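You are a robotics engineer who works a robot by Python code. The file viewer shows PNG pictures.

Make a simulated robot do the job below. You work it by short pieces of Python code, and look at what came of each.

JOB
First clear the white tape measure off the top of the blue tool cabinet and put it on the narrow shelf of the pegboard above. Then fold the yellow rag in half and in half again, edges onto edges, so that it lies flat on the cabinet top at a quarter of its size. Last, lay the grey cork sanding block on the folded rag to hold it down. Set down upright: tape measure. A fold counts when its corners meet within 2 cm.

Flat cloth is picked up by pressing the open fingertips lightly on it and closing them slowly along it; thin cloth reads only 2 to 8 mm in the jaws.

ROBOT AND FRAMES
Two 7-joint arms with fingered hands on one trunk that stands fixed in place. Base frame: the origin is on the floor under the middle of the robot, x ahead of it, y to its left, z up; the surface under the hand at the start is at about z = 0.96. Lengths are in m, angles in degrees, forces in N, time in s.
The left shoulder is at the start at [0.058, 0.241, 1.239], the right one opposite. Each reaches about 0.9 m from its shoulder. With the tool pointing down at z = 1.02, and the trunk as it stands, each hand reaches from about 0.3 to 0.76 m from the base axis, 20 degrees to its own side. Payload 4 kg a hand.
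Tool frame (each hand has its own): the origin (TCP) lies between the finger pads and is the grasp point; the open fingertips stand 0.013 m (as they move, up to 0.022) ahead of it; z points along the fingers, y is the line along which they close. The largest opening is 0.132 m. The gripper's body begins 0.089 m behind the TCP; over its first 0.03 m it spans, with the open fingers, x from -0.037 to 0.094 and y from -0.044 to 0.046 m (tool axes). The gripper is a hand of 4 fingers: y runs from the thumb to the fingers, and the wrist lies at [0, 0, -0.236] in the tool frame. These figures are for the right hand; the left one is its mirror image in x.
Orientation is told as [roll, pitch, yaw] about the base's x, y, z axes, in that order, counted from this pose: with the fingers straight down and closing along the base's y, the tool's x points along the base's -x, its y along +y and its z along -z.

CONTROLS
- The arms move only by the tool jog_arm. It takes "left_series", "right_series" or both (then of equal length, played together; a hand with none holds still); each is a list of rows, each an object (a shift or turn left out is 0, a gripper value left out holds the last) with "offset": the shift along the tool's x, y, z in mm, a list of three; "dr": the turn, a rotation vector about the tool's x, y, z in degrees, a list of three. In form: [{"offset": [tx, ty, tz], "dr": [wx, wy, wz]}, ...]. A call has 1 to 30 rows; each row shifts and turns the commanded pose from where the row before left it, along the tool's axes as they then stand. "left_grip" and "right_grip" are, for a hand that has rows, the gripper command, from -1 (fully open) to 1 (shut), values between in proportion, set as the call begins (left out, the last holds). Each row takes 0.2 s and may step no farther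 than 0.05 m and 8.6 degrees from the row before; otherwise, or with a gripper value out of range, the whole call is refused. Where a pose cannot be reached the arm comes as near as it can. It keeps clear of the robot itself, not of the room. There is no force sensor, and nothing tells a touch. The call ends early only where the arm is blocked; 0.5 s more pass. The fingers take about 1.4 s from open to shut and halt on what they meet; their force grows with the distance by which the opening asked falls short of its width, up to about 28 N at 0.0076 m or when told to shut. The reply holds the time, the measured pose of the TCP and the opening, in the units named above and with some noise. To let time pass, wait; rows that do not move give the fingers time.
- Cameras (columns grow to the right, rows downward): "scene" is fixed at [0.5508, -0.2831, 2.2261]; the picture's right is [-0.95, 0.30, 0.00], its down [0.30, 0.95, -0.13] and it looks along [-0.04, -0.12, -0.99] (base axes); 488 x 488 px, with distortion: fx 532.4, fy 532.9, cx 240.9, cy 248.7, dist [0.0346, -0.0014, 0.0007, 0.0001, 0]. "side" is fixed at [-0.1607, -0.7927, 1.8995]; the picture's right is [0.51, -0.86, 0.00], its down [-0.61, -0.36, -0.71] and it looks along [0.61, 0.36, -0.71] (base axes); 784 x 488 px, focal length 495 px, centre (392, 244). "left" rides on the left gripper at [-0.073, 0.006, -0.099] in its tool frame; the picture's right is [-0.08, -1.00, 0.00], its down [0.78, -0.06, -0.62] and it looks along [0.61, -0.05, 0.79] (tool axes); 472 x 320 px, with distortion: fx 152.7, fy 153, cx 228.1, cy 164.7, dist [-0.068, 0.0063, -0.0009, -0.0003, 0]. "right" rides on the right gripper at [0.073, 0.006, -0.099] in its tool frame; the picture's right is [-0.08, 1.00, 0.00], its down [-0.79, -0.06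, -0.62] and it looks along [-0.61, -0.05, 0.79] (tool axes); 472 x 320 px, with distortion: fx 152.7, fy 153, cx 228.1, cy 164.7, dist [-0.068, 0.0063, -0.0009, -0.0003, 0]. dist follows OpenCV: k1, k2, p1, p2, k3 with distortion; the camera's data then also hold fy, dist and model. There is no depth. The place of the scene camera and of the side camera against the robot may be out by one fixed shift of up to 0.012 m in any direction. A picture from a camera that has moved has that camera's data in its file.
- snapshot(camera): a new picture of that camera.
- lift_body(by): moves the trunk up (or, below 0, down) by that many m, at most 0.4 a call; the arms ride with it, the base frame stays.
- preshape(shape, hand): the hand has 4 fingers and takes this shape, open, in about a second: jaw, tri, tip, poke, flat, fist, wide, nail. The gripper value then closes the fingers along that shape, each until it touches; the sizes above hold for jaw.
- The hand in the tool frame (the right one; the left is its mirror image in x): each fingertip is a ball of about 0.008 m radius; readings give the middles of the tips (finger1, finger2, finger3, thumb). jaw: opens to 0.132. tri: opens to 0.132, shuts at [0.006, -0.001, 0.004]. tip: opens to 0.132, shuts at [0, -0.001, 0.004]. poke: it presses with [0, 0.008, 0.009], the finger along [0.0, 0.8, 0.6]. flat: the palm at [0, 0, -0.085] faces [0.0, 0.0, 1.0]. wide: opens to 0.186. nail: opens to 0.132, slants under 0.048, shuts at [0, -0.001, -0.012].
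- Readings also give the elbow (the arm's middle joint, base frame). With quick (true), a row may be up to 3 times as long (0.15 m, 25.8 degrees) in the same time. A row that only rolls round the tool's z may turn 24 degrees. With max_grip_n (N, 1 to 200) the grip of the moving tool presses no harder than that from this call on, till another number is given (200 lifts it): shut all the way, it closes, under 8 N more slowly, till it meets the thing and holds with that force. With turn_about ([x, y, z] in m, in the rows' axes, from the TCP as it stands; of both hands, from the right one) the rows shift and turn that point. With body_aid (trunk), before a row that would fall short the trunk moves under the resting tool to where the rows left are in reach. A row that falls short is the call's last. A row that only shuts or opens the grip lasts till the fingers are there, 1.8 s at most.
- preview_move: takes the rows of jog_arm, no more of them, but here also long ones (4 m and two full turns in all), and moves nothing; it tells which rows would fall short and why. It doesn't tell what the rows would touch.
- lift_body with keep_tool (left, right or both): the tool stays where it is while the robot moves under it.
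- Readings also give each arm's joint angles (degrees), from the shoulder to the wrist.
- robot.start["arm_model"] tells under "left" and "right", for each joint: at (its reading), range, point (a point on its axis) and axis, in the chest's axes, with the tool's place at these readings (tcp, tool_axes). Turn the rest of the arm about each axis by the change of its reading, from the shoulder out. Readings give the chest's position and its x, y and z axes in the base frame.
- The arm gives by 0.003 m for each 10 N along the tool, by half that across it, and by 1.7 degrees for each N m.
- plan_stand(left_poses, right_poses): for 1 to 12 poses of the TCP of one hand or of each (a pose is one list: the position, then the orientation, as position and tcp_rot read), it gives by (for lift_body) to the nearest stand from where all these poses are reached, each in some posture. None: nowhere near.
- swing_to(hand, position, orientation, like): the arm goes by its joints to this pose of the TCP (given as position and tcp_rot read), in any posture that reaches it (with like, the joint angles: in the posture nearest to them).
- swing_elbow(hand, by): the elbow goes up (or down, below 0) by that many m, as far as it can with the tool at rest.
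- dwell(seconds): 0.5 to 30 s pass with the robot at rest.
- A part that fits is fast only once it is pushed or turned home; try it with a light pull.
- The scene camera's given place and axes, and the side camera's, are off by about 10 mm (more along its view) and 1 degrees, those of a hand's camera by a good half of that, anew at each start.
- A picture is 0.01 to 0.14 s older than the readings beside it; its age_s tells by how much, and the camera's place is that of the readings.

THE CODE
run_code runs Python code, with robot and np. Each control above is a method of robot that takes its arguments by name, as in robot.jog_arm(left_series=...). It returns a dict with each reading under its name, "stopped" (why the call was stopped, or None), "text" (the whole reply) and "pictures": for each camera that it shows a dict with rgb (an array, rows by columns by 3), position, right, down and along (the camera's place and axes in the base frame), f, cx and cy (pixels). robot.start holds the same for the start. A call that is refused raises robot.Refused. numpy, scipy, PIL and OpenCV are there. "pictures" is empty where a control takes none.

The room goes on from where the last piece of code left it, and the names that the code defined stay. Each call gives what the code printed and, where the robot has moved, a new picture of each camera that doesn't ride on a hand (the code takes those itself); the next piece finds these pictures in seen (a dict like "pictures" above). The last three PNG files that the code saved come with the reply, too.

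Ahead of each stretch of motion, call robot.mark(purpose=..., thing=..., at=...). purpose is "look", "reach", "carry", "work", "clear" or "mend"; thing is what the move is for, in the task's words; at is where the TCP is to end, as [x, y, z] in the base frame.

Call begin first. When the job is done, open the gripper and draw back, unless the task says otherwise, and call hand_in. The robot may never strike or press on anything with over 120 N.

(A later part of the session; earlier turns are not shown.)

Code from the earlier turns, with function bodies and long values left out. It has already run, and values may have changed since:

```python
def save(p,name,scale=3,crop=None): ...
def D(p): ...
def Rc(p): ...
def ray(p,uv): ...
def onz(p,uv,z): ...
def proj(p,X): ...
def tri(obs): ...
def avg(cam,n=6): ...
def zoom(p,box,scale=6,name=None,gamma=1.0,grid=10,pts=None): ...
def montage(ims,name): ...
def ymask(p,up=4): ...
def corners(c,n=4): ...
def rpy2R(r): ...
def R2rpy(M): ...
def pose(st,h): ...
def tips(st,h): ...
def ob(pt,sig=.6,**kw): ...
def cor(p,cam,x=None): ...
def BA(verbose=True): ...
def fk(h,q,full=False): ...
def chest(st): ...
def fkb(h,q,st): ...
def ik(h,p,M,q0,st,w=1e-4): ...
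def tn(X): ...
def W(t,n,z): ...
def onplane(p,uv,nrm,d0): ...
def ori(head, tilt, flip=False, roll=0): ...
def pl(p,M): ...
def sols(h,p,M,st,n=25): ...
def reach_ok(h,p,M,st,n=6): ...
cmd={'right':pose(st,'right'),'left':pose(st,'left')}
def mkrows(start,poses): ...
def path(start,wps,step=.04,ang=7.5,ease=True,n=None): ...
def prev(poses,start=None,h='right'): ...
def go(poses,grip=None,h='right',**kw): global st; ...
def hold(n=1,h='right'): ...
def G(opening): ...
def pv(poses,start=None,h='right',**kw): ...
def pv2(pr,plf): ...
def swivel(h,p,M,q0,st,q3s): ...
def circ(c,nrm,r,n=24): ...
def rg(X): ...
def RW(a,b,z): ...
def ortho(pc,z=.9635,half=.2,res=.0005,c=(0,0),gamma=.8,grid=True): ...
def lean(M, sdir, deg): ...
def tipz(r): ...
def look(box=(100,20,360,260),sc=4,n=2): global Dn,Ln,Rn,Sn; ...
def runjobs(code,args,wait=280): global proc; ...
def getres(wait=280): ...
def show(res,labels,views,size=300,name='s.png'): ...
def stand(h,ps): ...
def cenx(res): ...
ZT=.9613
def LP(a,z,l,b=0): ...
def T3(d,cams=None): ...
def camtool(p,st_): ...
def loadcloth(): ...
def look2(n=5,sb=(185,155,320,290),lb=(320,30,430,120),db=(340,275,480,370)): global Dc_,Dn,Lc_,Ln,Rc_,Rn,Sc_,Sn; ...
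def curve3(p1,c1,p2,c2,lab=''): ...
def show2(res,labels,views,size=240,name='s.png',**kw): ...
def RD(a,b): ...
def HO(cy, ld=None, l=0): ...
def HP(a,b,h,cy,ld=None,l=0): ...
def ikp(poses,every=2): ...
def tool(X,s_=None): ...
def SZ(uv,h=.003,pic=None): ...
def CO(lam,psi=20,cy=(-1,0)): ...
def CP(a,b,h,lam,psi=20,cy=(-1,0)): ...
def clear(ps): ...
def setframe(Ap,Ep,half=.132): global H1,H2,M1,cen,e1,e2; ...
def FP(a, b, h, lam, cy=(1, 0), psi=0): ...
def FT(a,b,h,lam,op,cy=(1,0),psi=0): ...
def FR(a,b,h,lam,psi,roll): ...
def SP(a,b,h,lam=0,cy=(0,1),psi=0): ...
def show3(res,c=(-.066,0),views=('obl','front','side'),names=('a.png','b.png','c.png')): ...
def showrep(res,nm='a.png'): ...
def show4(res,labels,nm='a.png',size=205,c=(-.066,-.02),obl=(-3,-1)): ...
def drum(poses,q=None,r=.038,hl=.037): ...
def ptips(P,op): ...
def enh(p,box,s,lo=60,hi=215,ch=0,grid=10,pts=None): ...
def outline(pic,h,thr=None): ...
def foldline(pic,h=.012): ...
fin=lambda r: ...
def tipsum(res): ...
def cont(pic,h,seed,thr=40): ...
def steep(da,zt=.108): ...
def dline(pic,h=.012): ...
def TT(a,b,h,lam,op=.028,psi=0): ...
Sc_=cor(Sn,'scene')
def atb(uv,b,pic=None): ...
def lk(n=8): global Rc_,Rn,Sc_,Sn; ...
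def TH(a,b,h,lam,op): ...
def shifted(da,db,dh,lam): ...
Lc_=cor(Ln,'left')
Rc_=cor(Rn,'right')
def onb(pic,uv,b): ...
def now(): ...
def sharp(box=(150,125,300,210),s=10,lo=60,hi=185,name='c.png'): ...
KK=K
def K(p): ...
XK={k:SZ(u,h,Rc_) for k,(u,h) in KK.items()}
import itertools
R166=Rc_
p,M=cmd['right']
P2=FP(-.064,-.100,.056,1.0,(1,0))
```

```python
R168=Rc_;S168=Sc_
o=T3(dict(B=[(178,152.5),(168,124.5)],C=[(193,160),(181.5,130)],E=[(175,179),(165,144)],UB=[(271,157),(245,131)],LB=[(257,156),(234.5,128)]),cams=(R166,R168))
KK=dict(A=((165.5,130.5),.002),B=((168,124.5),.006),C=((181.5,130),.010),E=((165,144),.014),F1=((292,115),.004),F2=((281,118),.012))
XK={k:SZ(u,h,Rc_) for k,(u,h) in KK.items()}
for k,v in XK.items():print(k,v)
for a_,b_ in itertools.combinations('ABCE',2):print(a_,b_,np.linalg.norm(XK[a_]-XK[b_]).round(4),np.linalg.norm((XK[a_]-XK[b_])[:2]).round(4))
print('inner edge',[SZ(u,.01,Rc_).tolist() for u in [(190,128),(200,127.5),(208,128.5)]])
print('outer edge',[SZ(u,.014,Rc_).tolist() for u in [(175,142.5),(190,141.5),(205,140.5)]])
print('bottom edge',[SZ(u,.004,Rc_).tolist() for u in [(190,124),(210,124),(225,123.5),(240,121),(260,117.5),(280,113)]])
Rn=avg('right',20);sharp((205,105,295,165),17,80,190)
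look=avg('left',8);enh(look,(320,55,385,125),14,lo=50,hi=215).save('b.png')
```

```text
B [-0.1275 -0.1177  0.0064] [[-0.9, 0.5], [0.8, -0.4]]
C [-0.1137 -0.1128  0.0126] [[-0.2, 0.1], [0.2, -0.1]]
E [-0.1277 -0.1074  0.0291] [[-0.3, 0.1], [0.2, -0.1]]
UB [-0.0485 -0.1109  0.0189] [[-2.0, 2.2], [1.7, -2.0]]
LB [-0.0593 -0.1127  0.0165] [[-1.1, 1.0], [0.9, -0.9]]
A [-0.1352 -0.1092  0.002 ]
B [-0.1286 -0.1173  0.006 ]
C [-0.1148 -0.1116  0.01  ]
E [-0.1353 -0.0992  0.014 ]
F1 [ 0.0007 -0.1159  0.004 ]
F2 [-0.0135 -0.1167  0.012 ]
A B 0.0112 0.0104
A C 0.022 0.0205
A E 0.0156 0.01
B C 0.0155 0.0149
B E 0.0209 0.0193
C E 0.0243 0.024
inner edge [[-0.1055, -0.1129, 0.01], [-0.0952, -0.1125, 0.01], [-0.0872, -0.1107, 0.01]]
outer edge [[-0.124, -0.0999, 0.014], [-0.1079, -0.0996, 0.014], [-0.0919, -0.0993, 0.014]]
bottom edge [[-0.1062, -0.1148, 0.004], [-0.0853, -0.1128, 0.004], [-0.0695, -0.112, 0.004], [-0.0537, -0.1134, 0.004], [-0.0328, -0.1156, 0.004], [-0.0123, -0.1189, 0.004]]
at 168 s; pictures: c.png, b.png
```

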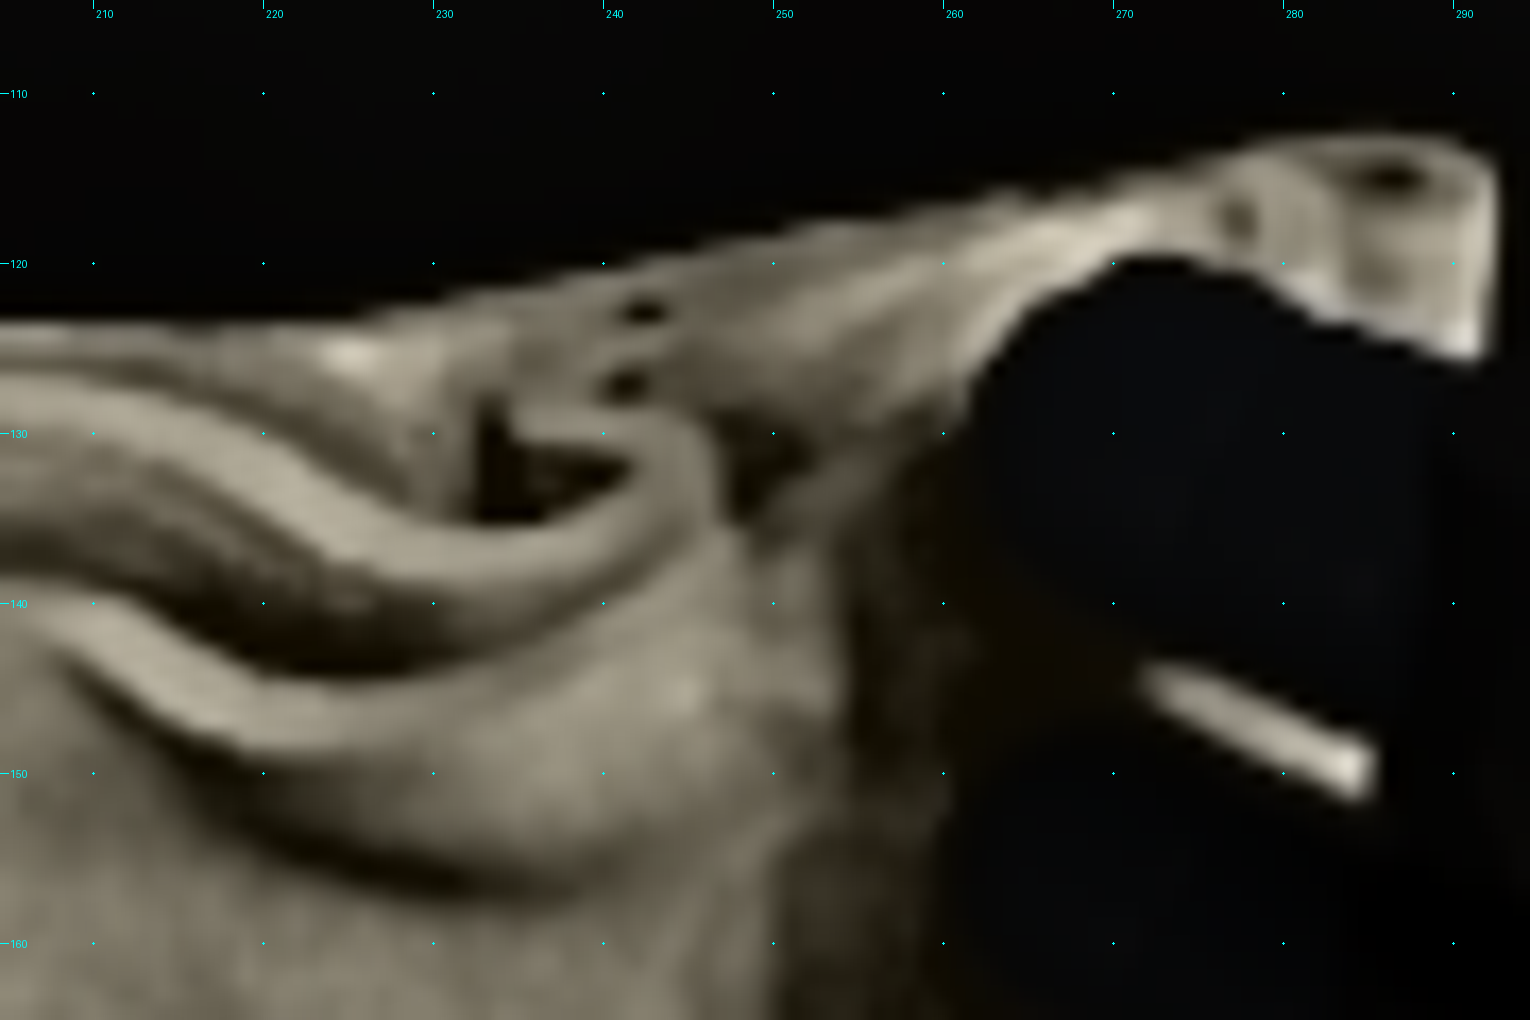

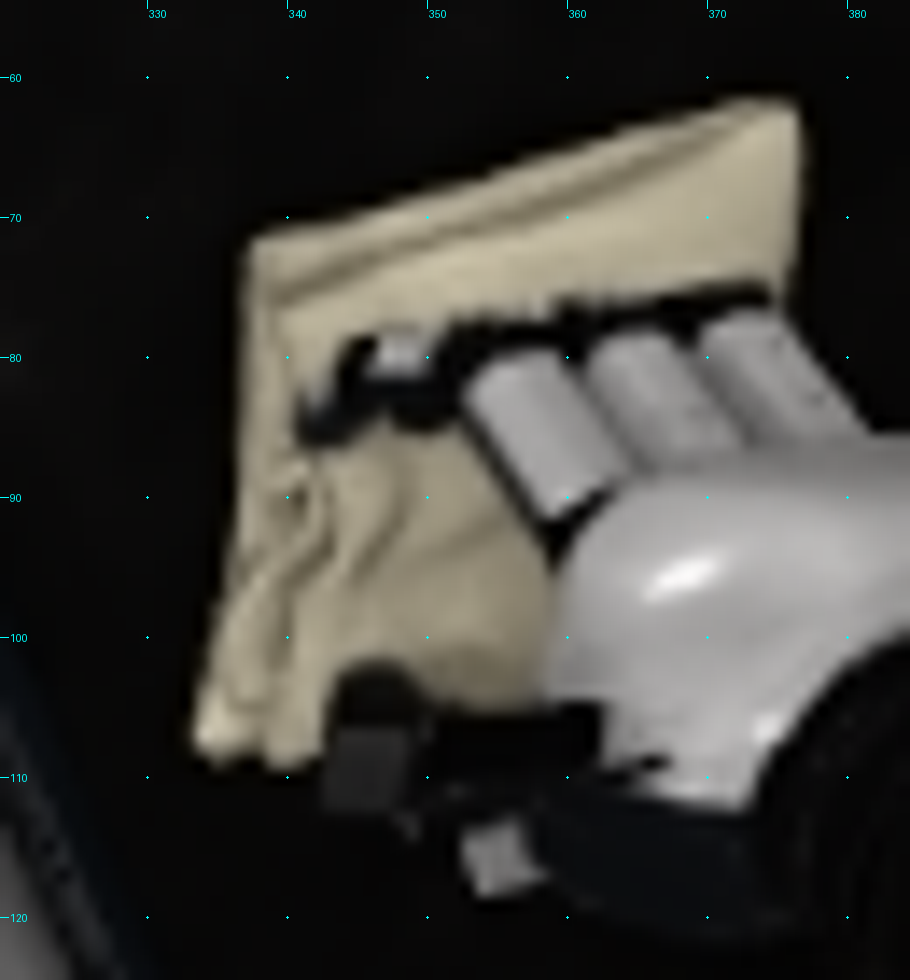

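```python
def TF(at,bt,ht,hf,op,dpsi=0):
    # pose with thumb tip at (at,bt,ht) and the fingertips at height hf
    best=None
    for lam in np.arange(-8,12,.05):
        _,M=FP(0,0,0,lam,(np.cos(np.radians(dpsi)),np.sin(np.radians(dpsi))))
        p=RW(at,bt,ZT+ht)-M@np.array([0,-op/2-.009,.004]);f=p+M@np.array([0,op/2+.008,.005])
        e=abs(f[2]-ZT-hf)
        if best is None or e<best[0]: best=(e,(p,M),lam)
    return best[1]
print(ptips(cmd['right'],.0513));now()
Pa=TF(-.088,-.1085,.034,.0375,.0513);Pb=TF(-.088,-.1085,.013,.0165,.0513)
print(ptips(Pb,.0513))
robot.mark(purpose='mend',thing='yellow rag',at=Pb[0].round(4).tolist())
go(path(cmd['right'],[Pa,Pb],n=5))
lk(10);sharp((150,120,300,205),10,name='b.png');now()
```

```text
[[-0.0303 -0.123   0.0516]
 [-0.0303 -0.1     0.0516]
 [-0.0303 -0.077   0.0516]
 [-0.0976 -0.1     0.0514]]
tips now [[-0.031, -0.1235, 0.0517], [-0.0311, -0.1004, 0.0517], [-0.0312, -0.0773, 0.0507], [-0.1004, -0.1008, 0.0517]] opening 0.0513
[[-0.0198 -0.1315  0.0165]
 [-0.0198 -0.1085  0.0165]
 [-0.0198 -0.0855  0.0165]
 [-0.087  -0.1085  0.0131]]
t 169.5 stopped None pos [ 0.4037 -0.3973  0.9834] err mm [-0.3  1.   2.8] rot err [-0.3  0.  -0.2] open 0.0476 q [115.4, 82.9, 61.1, 123.2, -92.3, -80.5, 22.0] elbow [0.127, -0.5776, 1.2551] chest [0.0375, 0.0013, 1.2397]
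tips now [[-0.0209, -0.1318, 0.0167], [-0.022, -0.109, 0.0167], [-0.0212, -0.0856, 0.0167], [-0.0862, -0.1088, 0.0147]] opening 0.0462
at 170 s; pictures: scene, side, c.png, a.png, b.png
```

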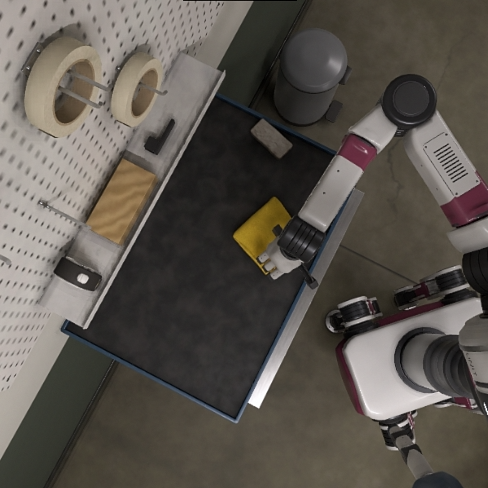

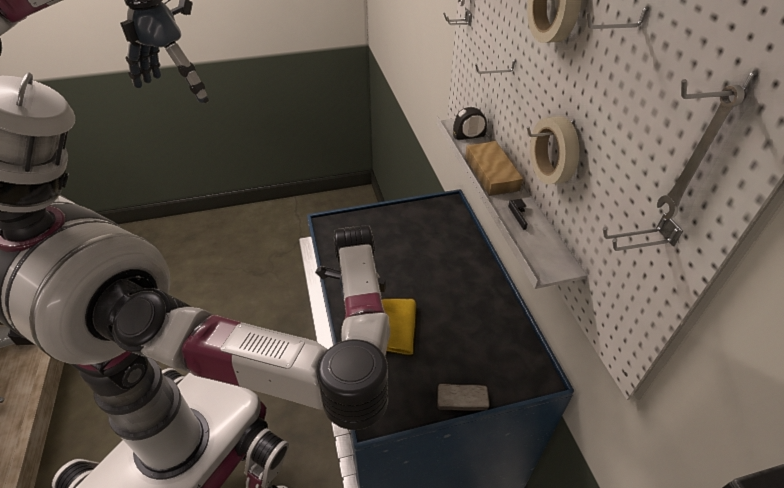

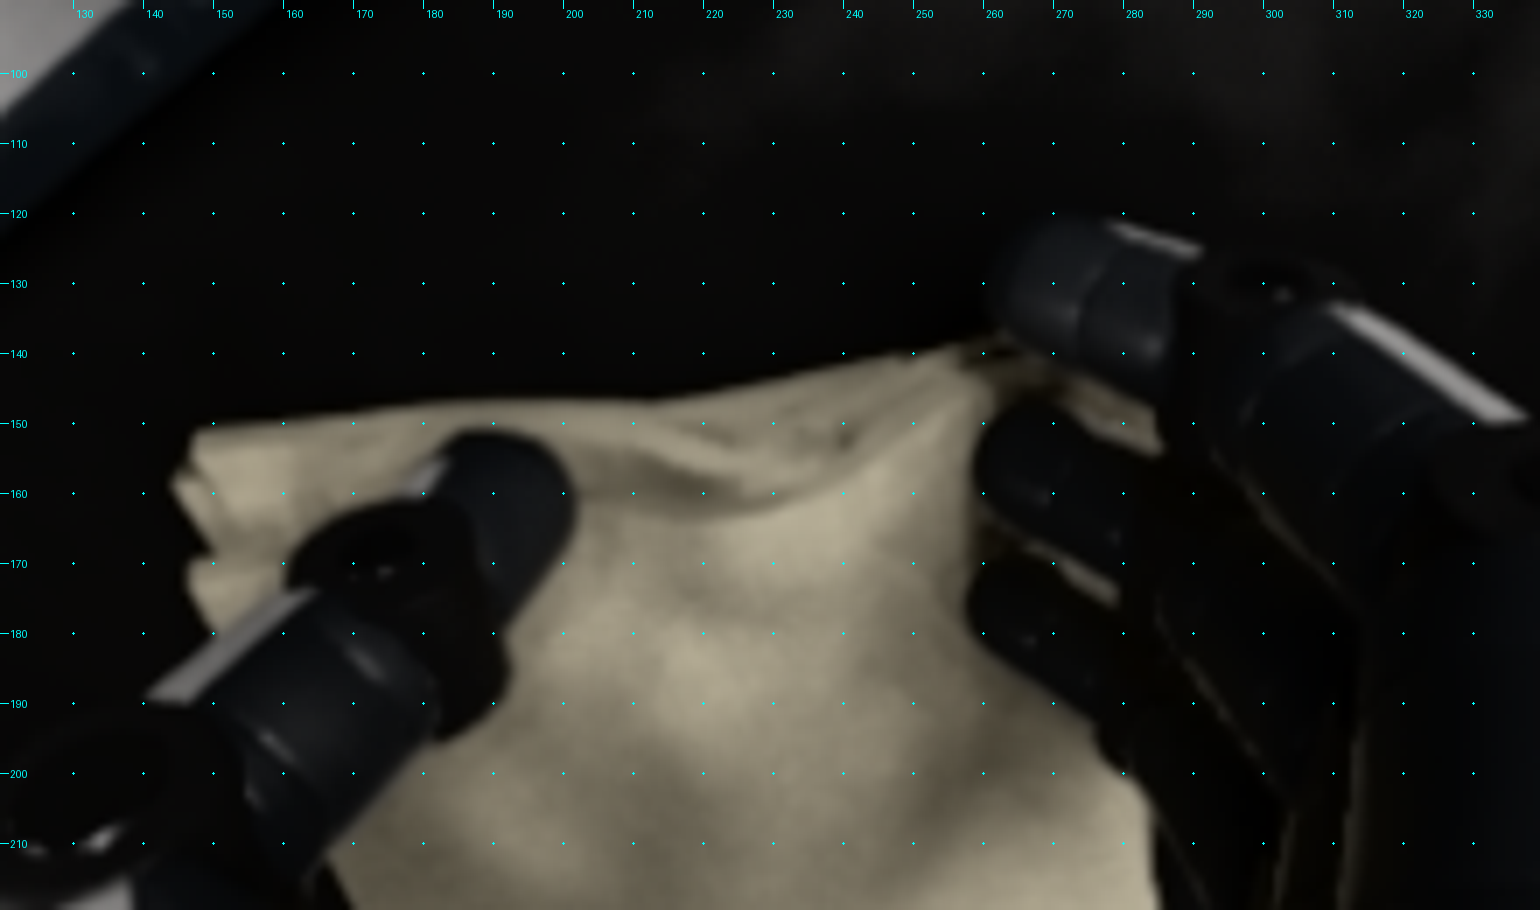

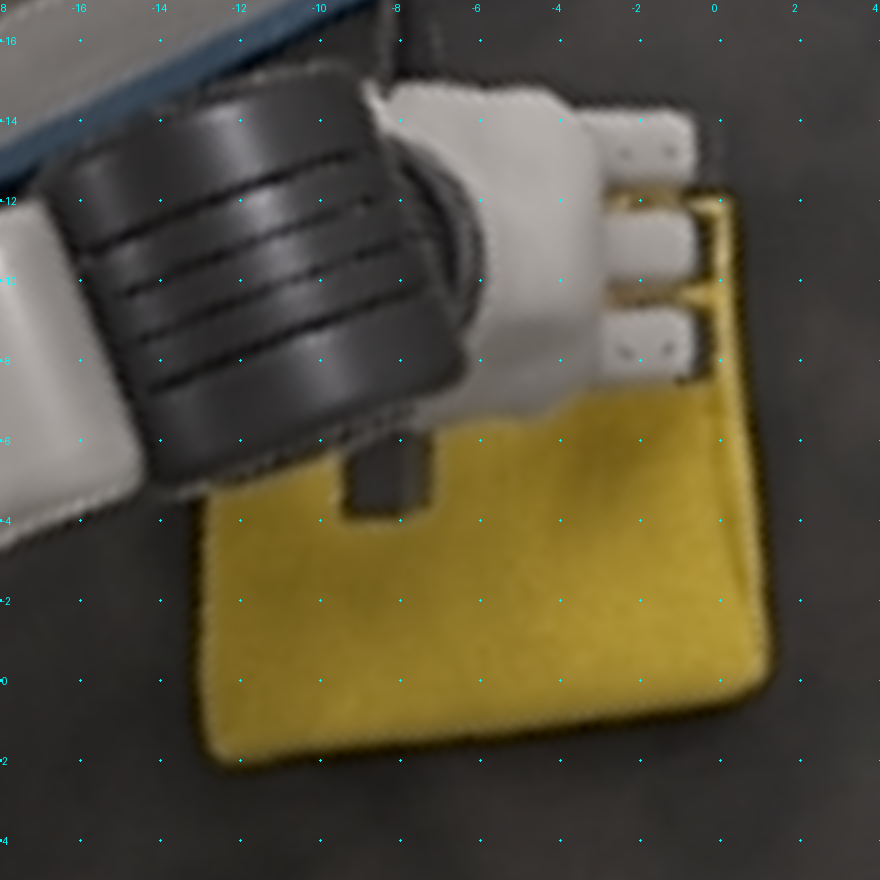

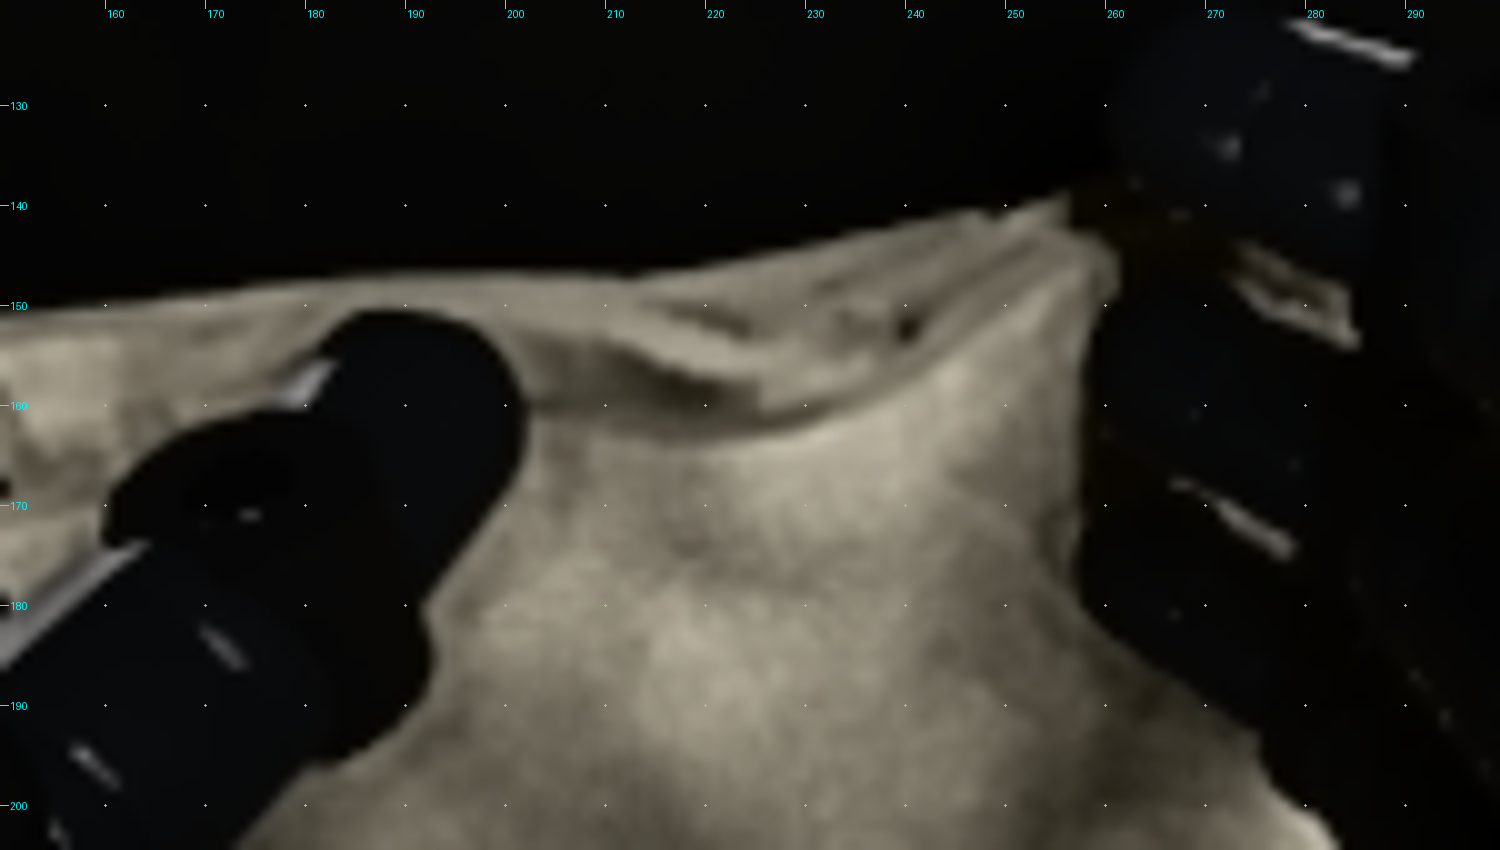

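```python
R170=Rc_
for k,(u,hs) in dict(A=((144.5,158.5),[.002]),B=((148,151.5),[.006]),C=((162,154.5),[.010]),E=((147,171),[.014,.02,.026]),oe=((204,161.5),[.012,.016]),oe2=((220,163),[.016,.02,.024]),ie=((204,151),[.008]),ball=((189,161.5),[.0147])).items():
    print(k,[SZ(u,h,Rc_).tolist() for h in hs])
T3(dict(A=[(165.5,130.5),(144.5,158.5)],B=[(168,124.5),(148,151.5)],C=[(181.5,130),(162,154.5)],E=[(165,144),(147,171)]),cams=(R168,R170))
Rn=avg('right',20);sharp((135,135,215,195),17,80,200)
look=avg('left',8);enh(look,(320,55,385,125),14,lo=50,hi=215).save('b.png')
```

```text
A [[-0.1343, -0.1098, 0.002]]
B [[-0.1258, -0.1191, 0.006]]
C [[-0.1129, -0.117, 0.01]]
E [[-0.13, -0.1041, 0.014], [-0.126, -0.1087, 0.02], [-0.122, -0.1133, 0.026]]
oe [[-0.0783, -0.1066, 0.012], [-0.0776, -0.1095, 0.016]]
oe2 [[-0.0643, -0.1061, 0.016], [-0.0641, -0.1092, 0.02], [-0.0639, -0.1122, 0.024]]
ie [[-0.0771, -0.1148, 0.008]]
ball [[-0.0904, -0.1101, 0.0147]]
A [-0.1367 -0.1075 -0.0016] [[0.1, 0.1], [-0.1, -0.1]]
B [-0.1336 -0.112  -0.0068] [[0.4, 0.2], [-0.5, -0.2]]
C [-0.1234 -0.102  -0.0132] [[-0.7, -0.4], [0.9, 0.4]]
E [-0.1469 -0.0855 -0.0107] [[0.5, 0.2], [-0.6, -0.2]]
at 170 s; pictures: c.png, b.png
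```

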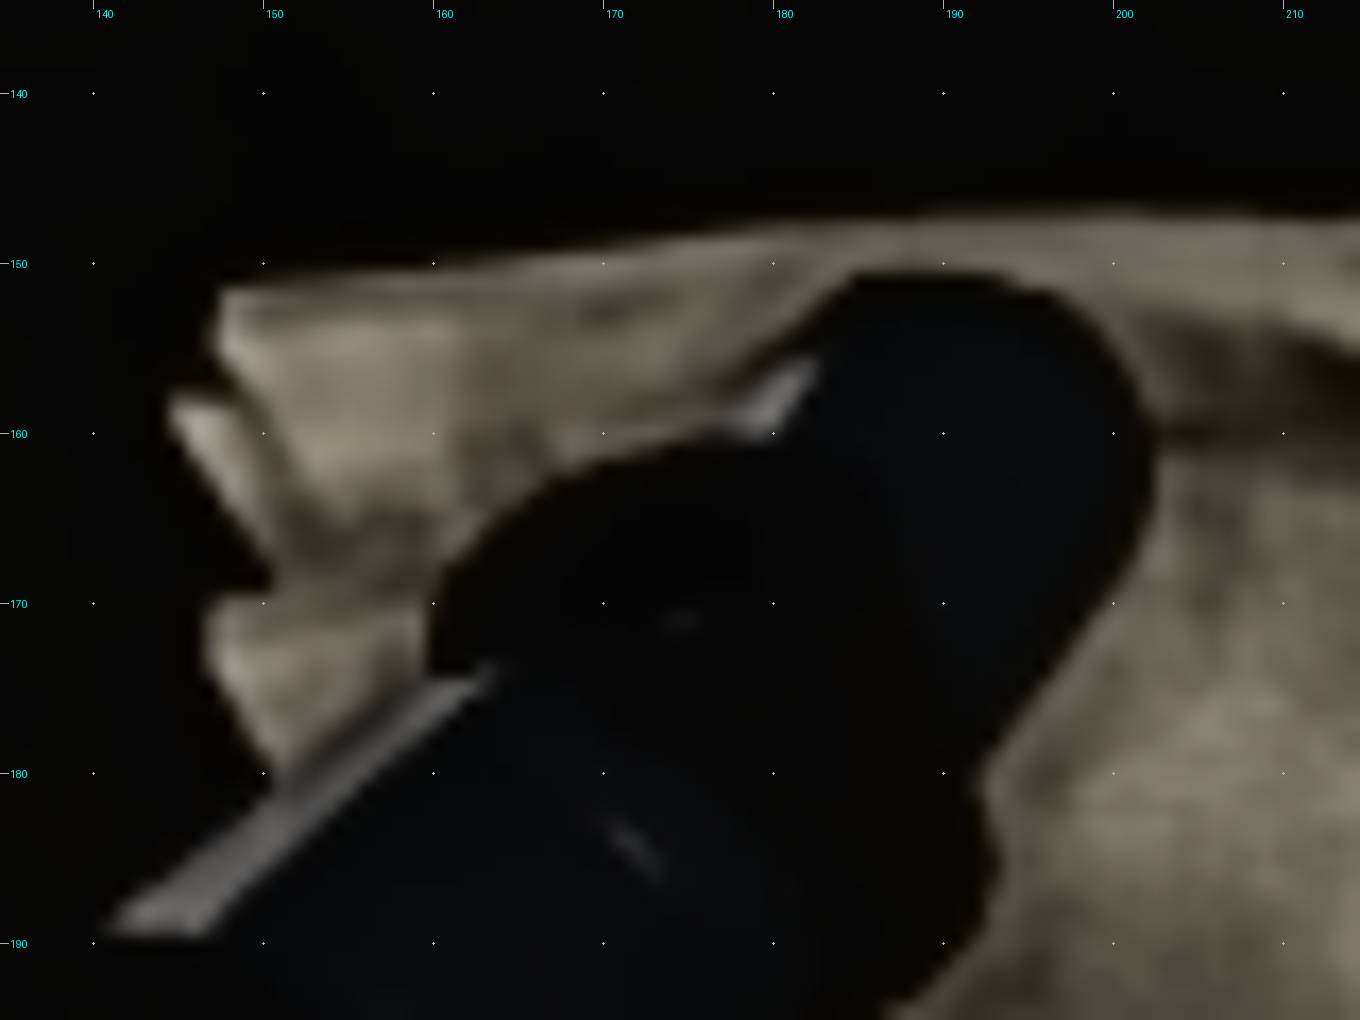

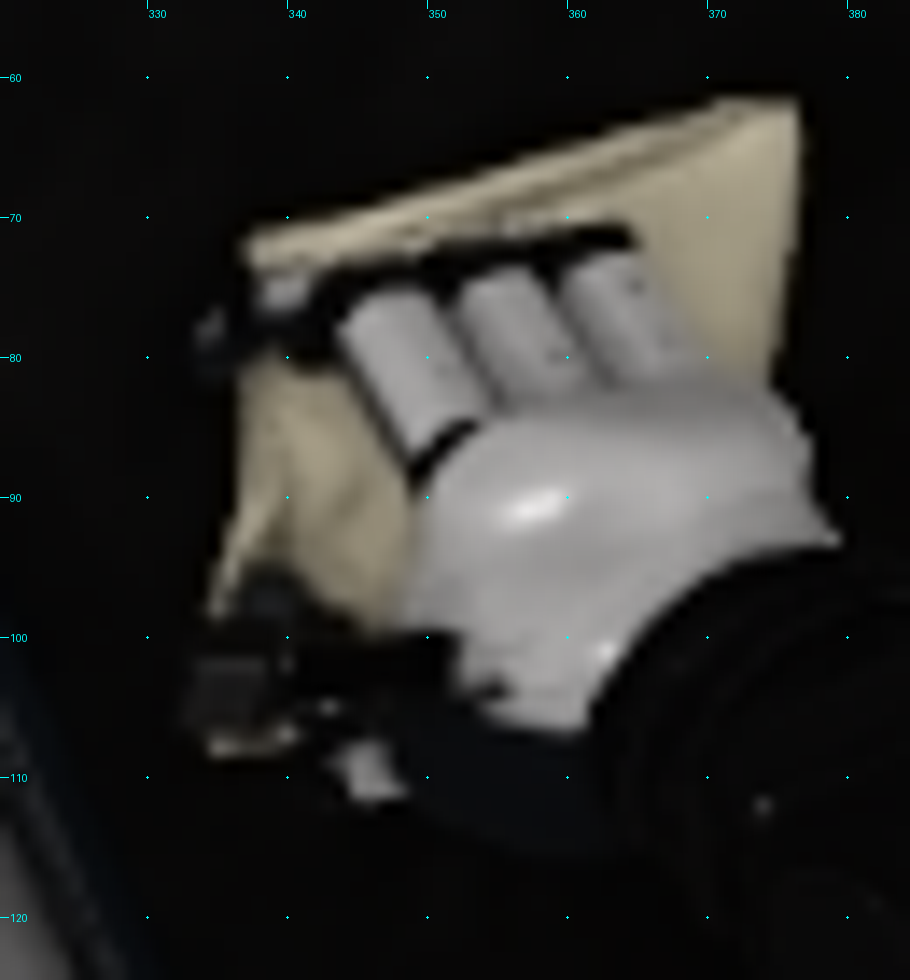

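```python
P=TF(-.1025,-.1090,.0125,.0165,.064)
print(ptips(cmd['right'],.048),ptips(P,.064))
robot.mark(purpose='mend',thing='yellow rag',at=P[0].round(4).tolist())
go(path(cmd['right'],[P],n=1,ease=False),grip=G(.064))
lk(10);sharp((140,120,290,205),10,name='b.png');now()
```

```text
[[-0.0214 -0.1315  0.0164]
 [-0.0214 -0.1085  0.0164]
 [-0.0214 -0.0855  0.0164]
 [-0.0854 -0.1085  0.0132]] [[-0.0216 -0.132   0.0165]
 [-0.0216 -0.109   0.0165]
 [-0.0216 -0.086   0.0165]
 [-0.1015 -0.109   0.0126]]
t 170.3 stopped None pos [ 0.3959 -0.4006  0.9827] err mm [-0.2 -0.3  2.4] rot err [-0.1 -0.2 -0.2] open 0.0662 q [115.7, 84.4, 61.0, 124.2, -92.5, -81.1, 21.8] elbow [0.1183, -0.5809, 1.2507] chest [0.0375, 0.0011, 1.2396]
tips now [[-0.0219, -0.1321, 0.0167], [-0.0189, -0.1091, 0.0167], [-0.0177, -0.0866, 0.0167], [-0.1061, -0.109, 0.0127]] opening 0.0694
at 170 s; pictures: scene, side, c.png, a.png, b.png
```

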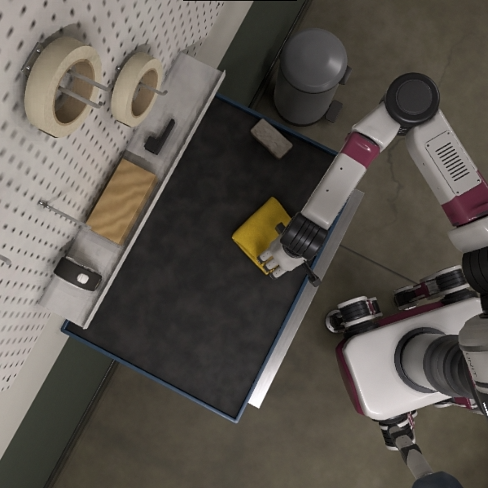

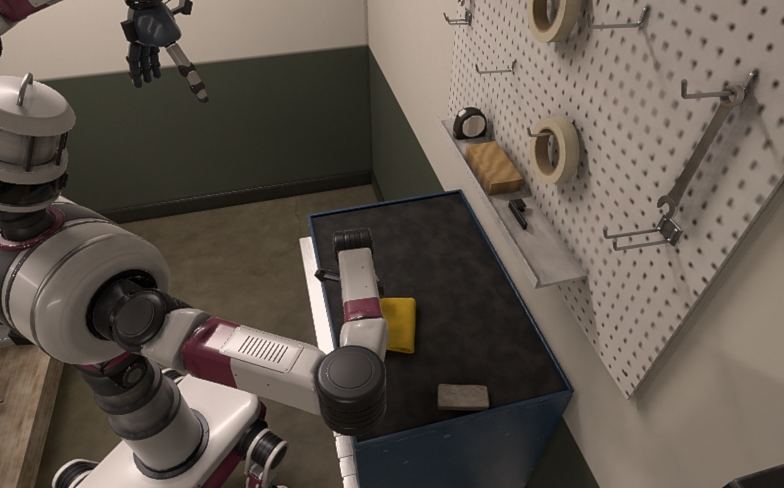

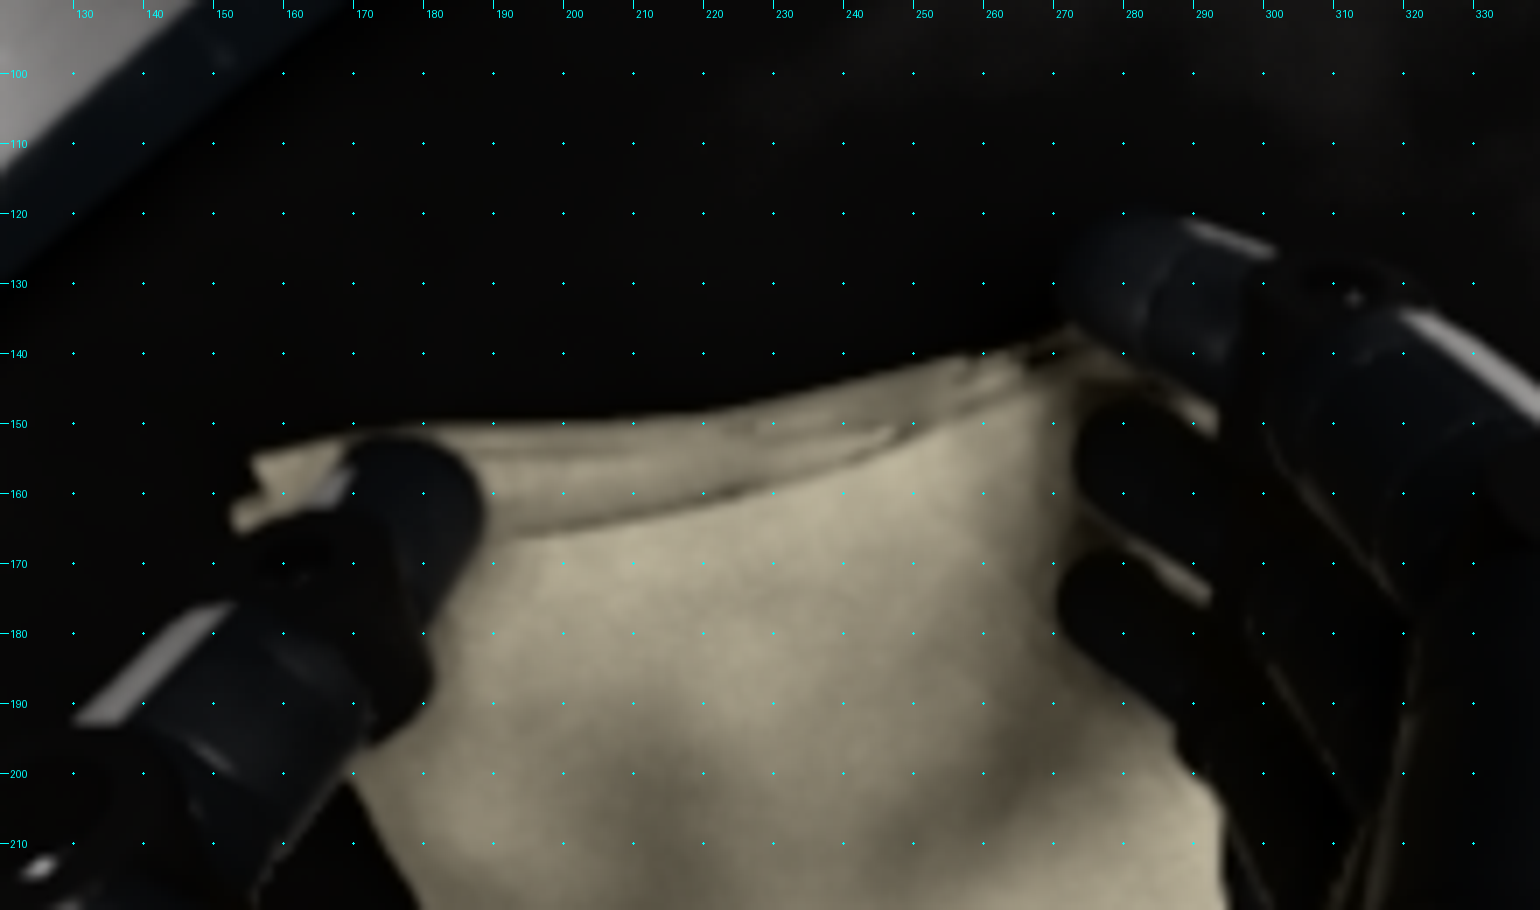

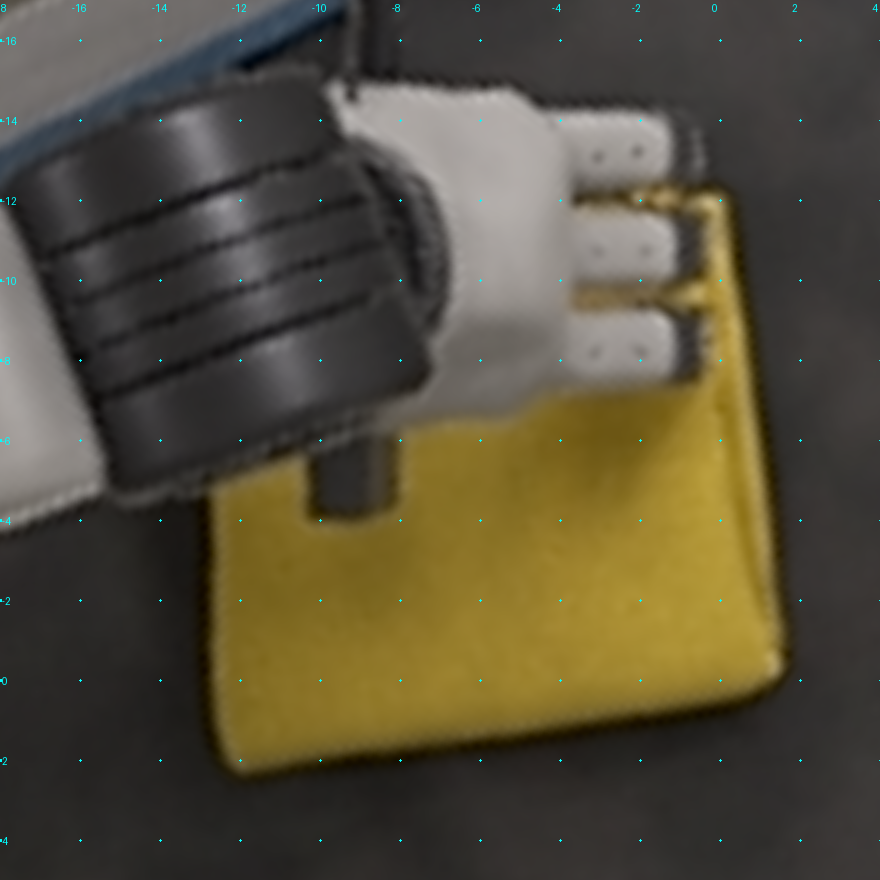

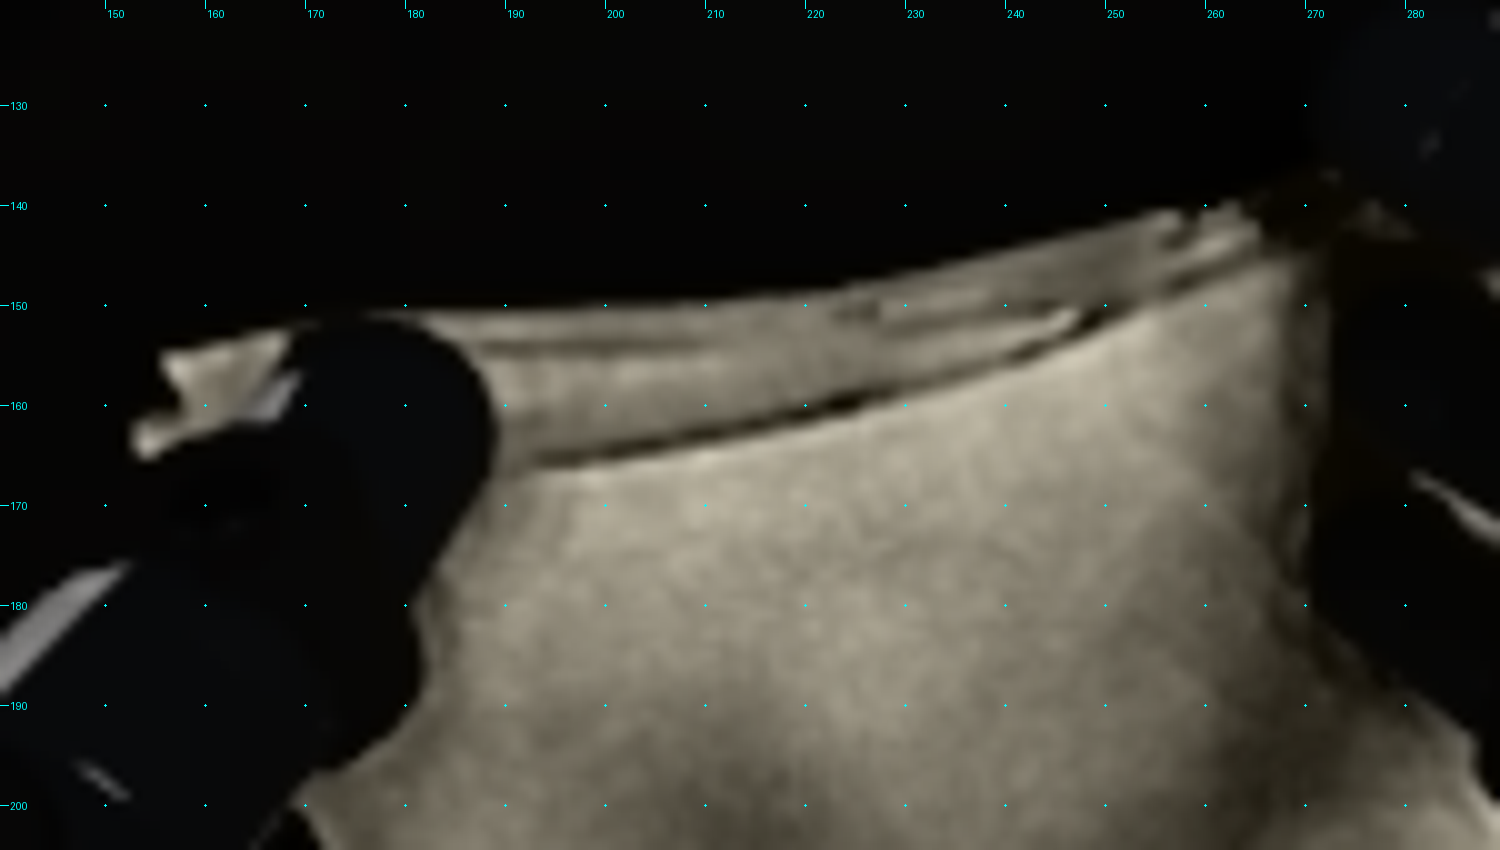

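```python
R171=Rc_
for k,(u,hs) in dict(A=((153,162.5),[.002]),B=((156,155),[.006]),UB=((246.5,151),[.014]),LB=((227,151),[.011]),oe=((191,167),[.012,.016]),ie=((191,155),[.008]),ball=((176,162),[.0127])).items():
    print(k,[SZ(u,h,Rc_).tolist() for h in hs])
P=TF(-.1175,-.1095,.0118,.0165,.080)
print(ptips(P,.080))
robot.mark(purpose='mend',thing='yellow rag',at=P[0].round(4).tolist())
go(path(cmd['right'],[P],n=1,ease=False),grip=G(.080))
lk(10);sharp((140,120,290,205),10,name='b.png');now()
```

```text
A [[-0.1368, -0.1041, 0.002]]
B [[-0.1288, -0.1145, 0.006]]
UB [[-0.0501, -0.1143, 0.014]]
LB [[-0.0663, -0.1142, 0.011]]
oe [[-0.0996, -0.1019, 0.012], [-0.0984, -0.105, 0.016]]
ie [[-0.0978, -0.112, 0.008]]
ball [[-0.1109, -0.1095, 0.0127]]
[[-0.0206 -0.1325  0.0165]
 [-0.0206 -0.1095  0.0165]
 [-0.0206 -0.0865  0.0165]
 [-0.1165 -0.1095  0.0119]]
t 171.2 stopped None pos [ 0.3896 -0.4013  0.9826] err mm [0.3 0.7 2.6] rot err [-0.1 -0.5 -0.1] open 0.072 q [115.9, 85.7, 60.9, 125.2, -93.0, -81.5, 21.5] elbow [0.11, -0.5795, 1.2473] chest [0.0377, 0.0012, 1.2396]
tips now [[-0.0216, -0.1331, 0.0167], [-0.0195, -0.1103, 0.0167], [-0.0209, -0.0866, 0.0167], [-0.1185, -0.1098, 0.0117]] opening 0.0811
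at 172 s; pictures: scene, side, c.png, a.png, b.png
```

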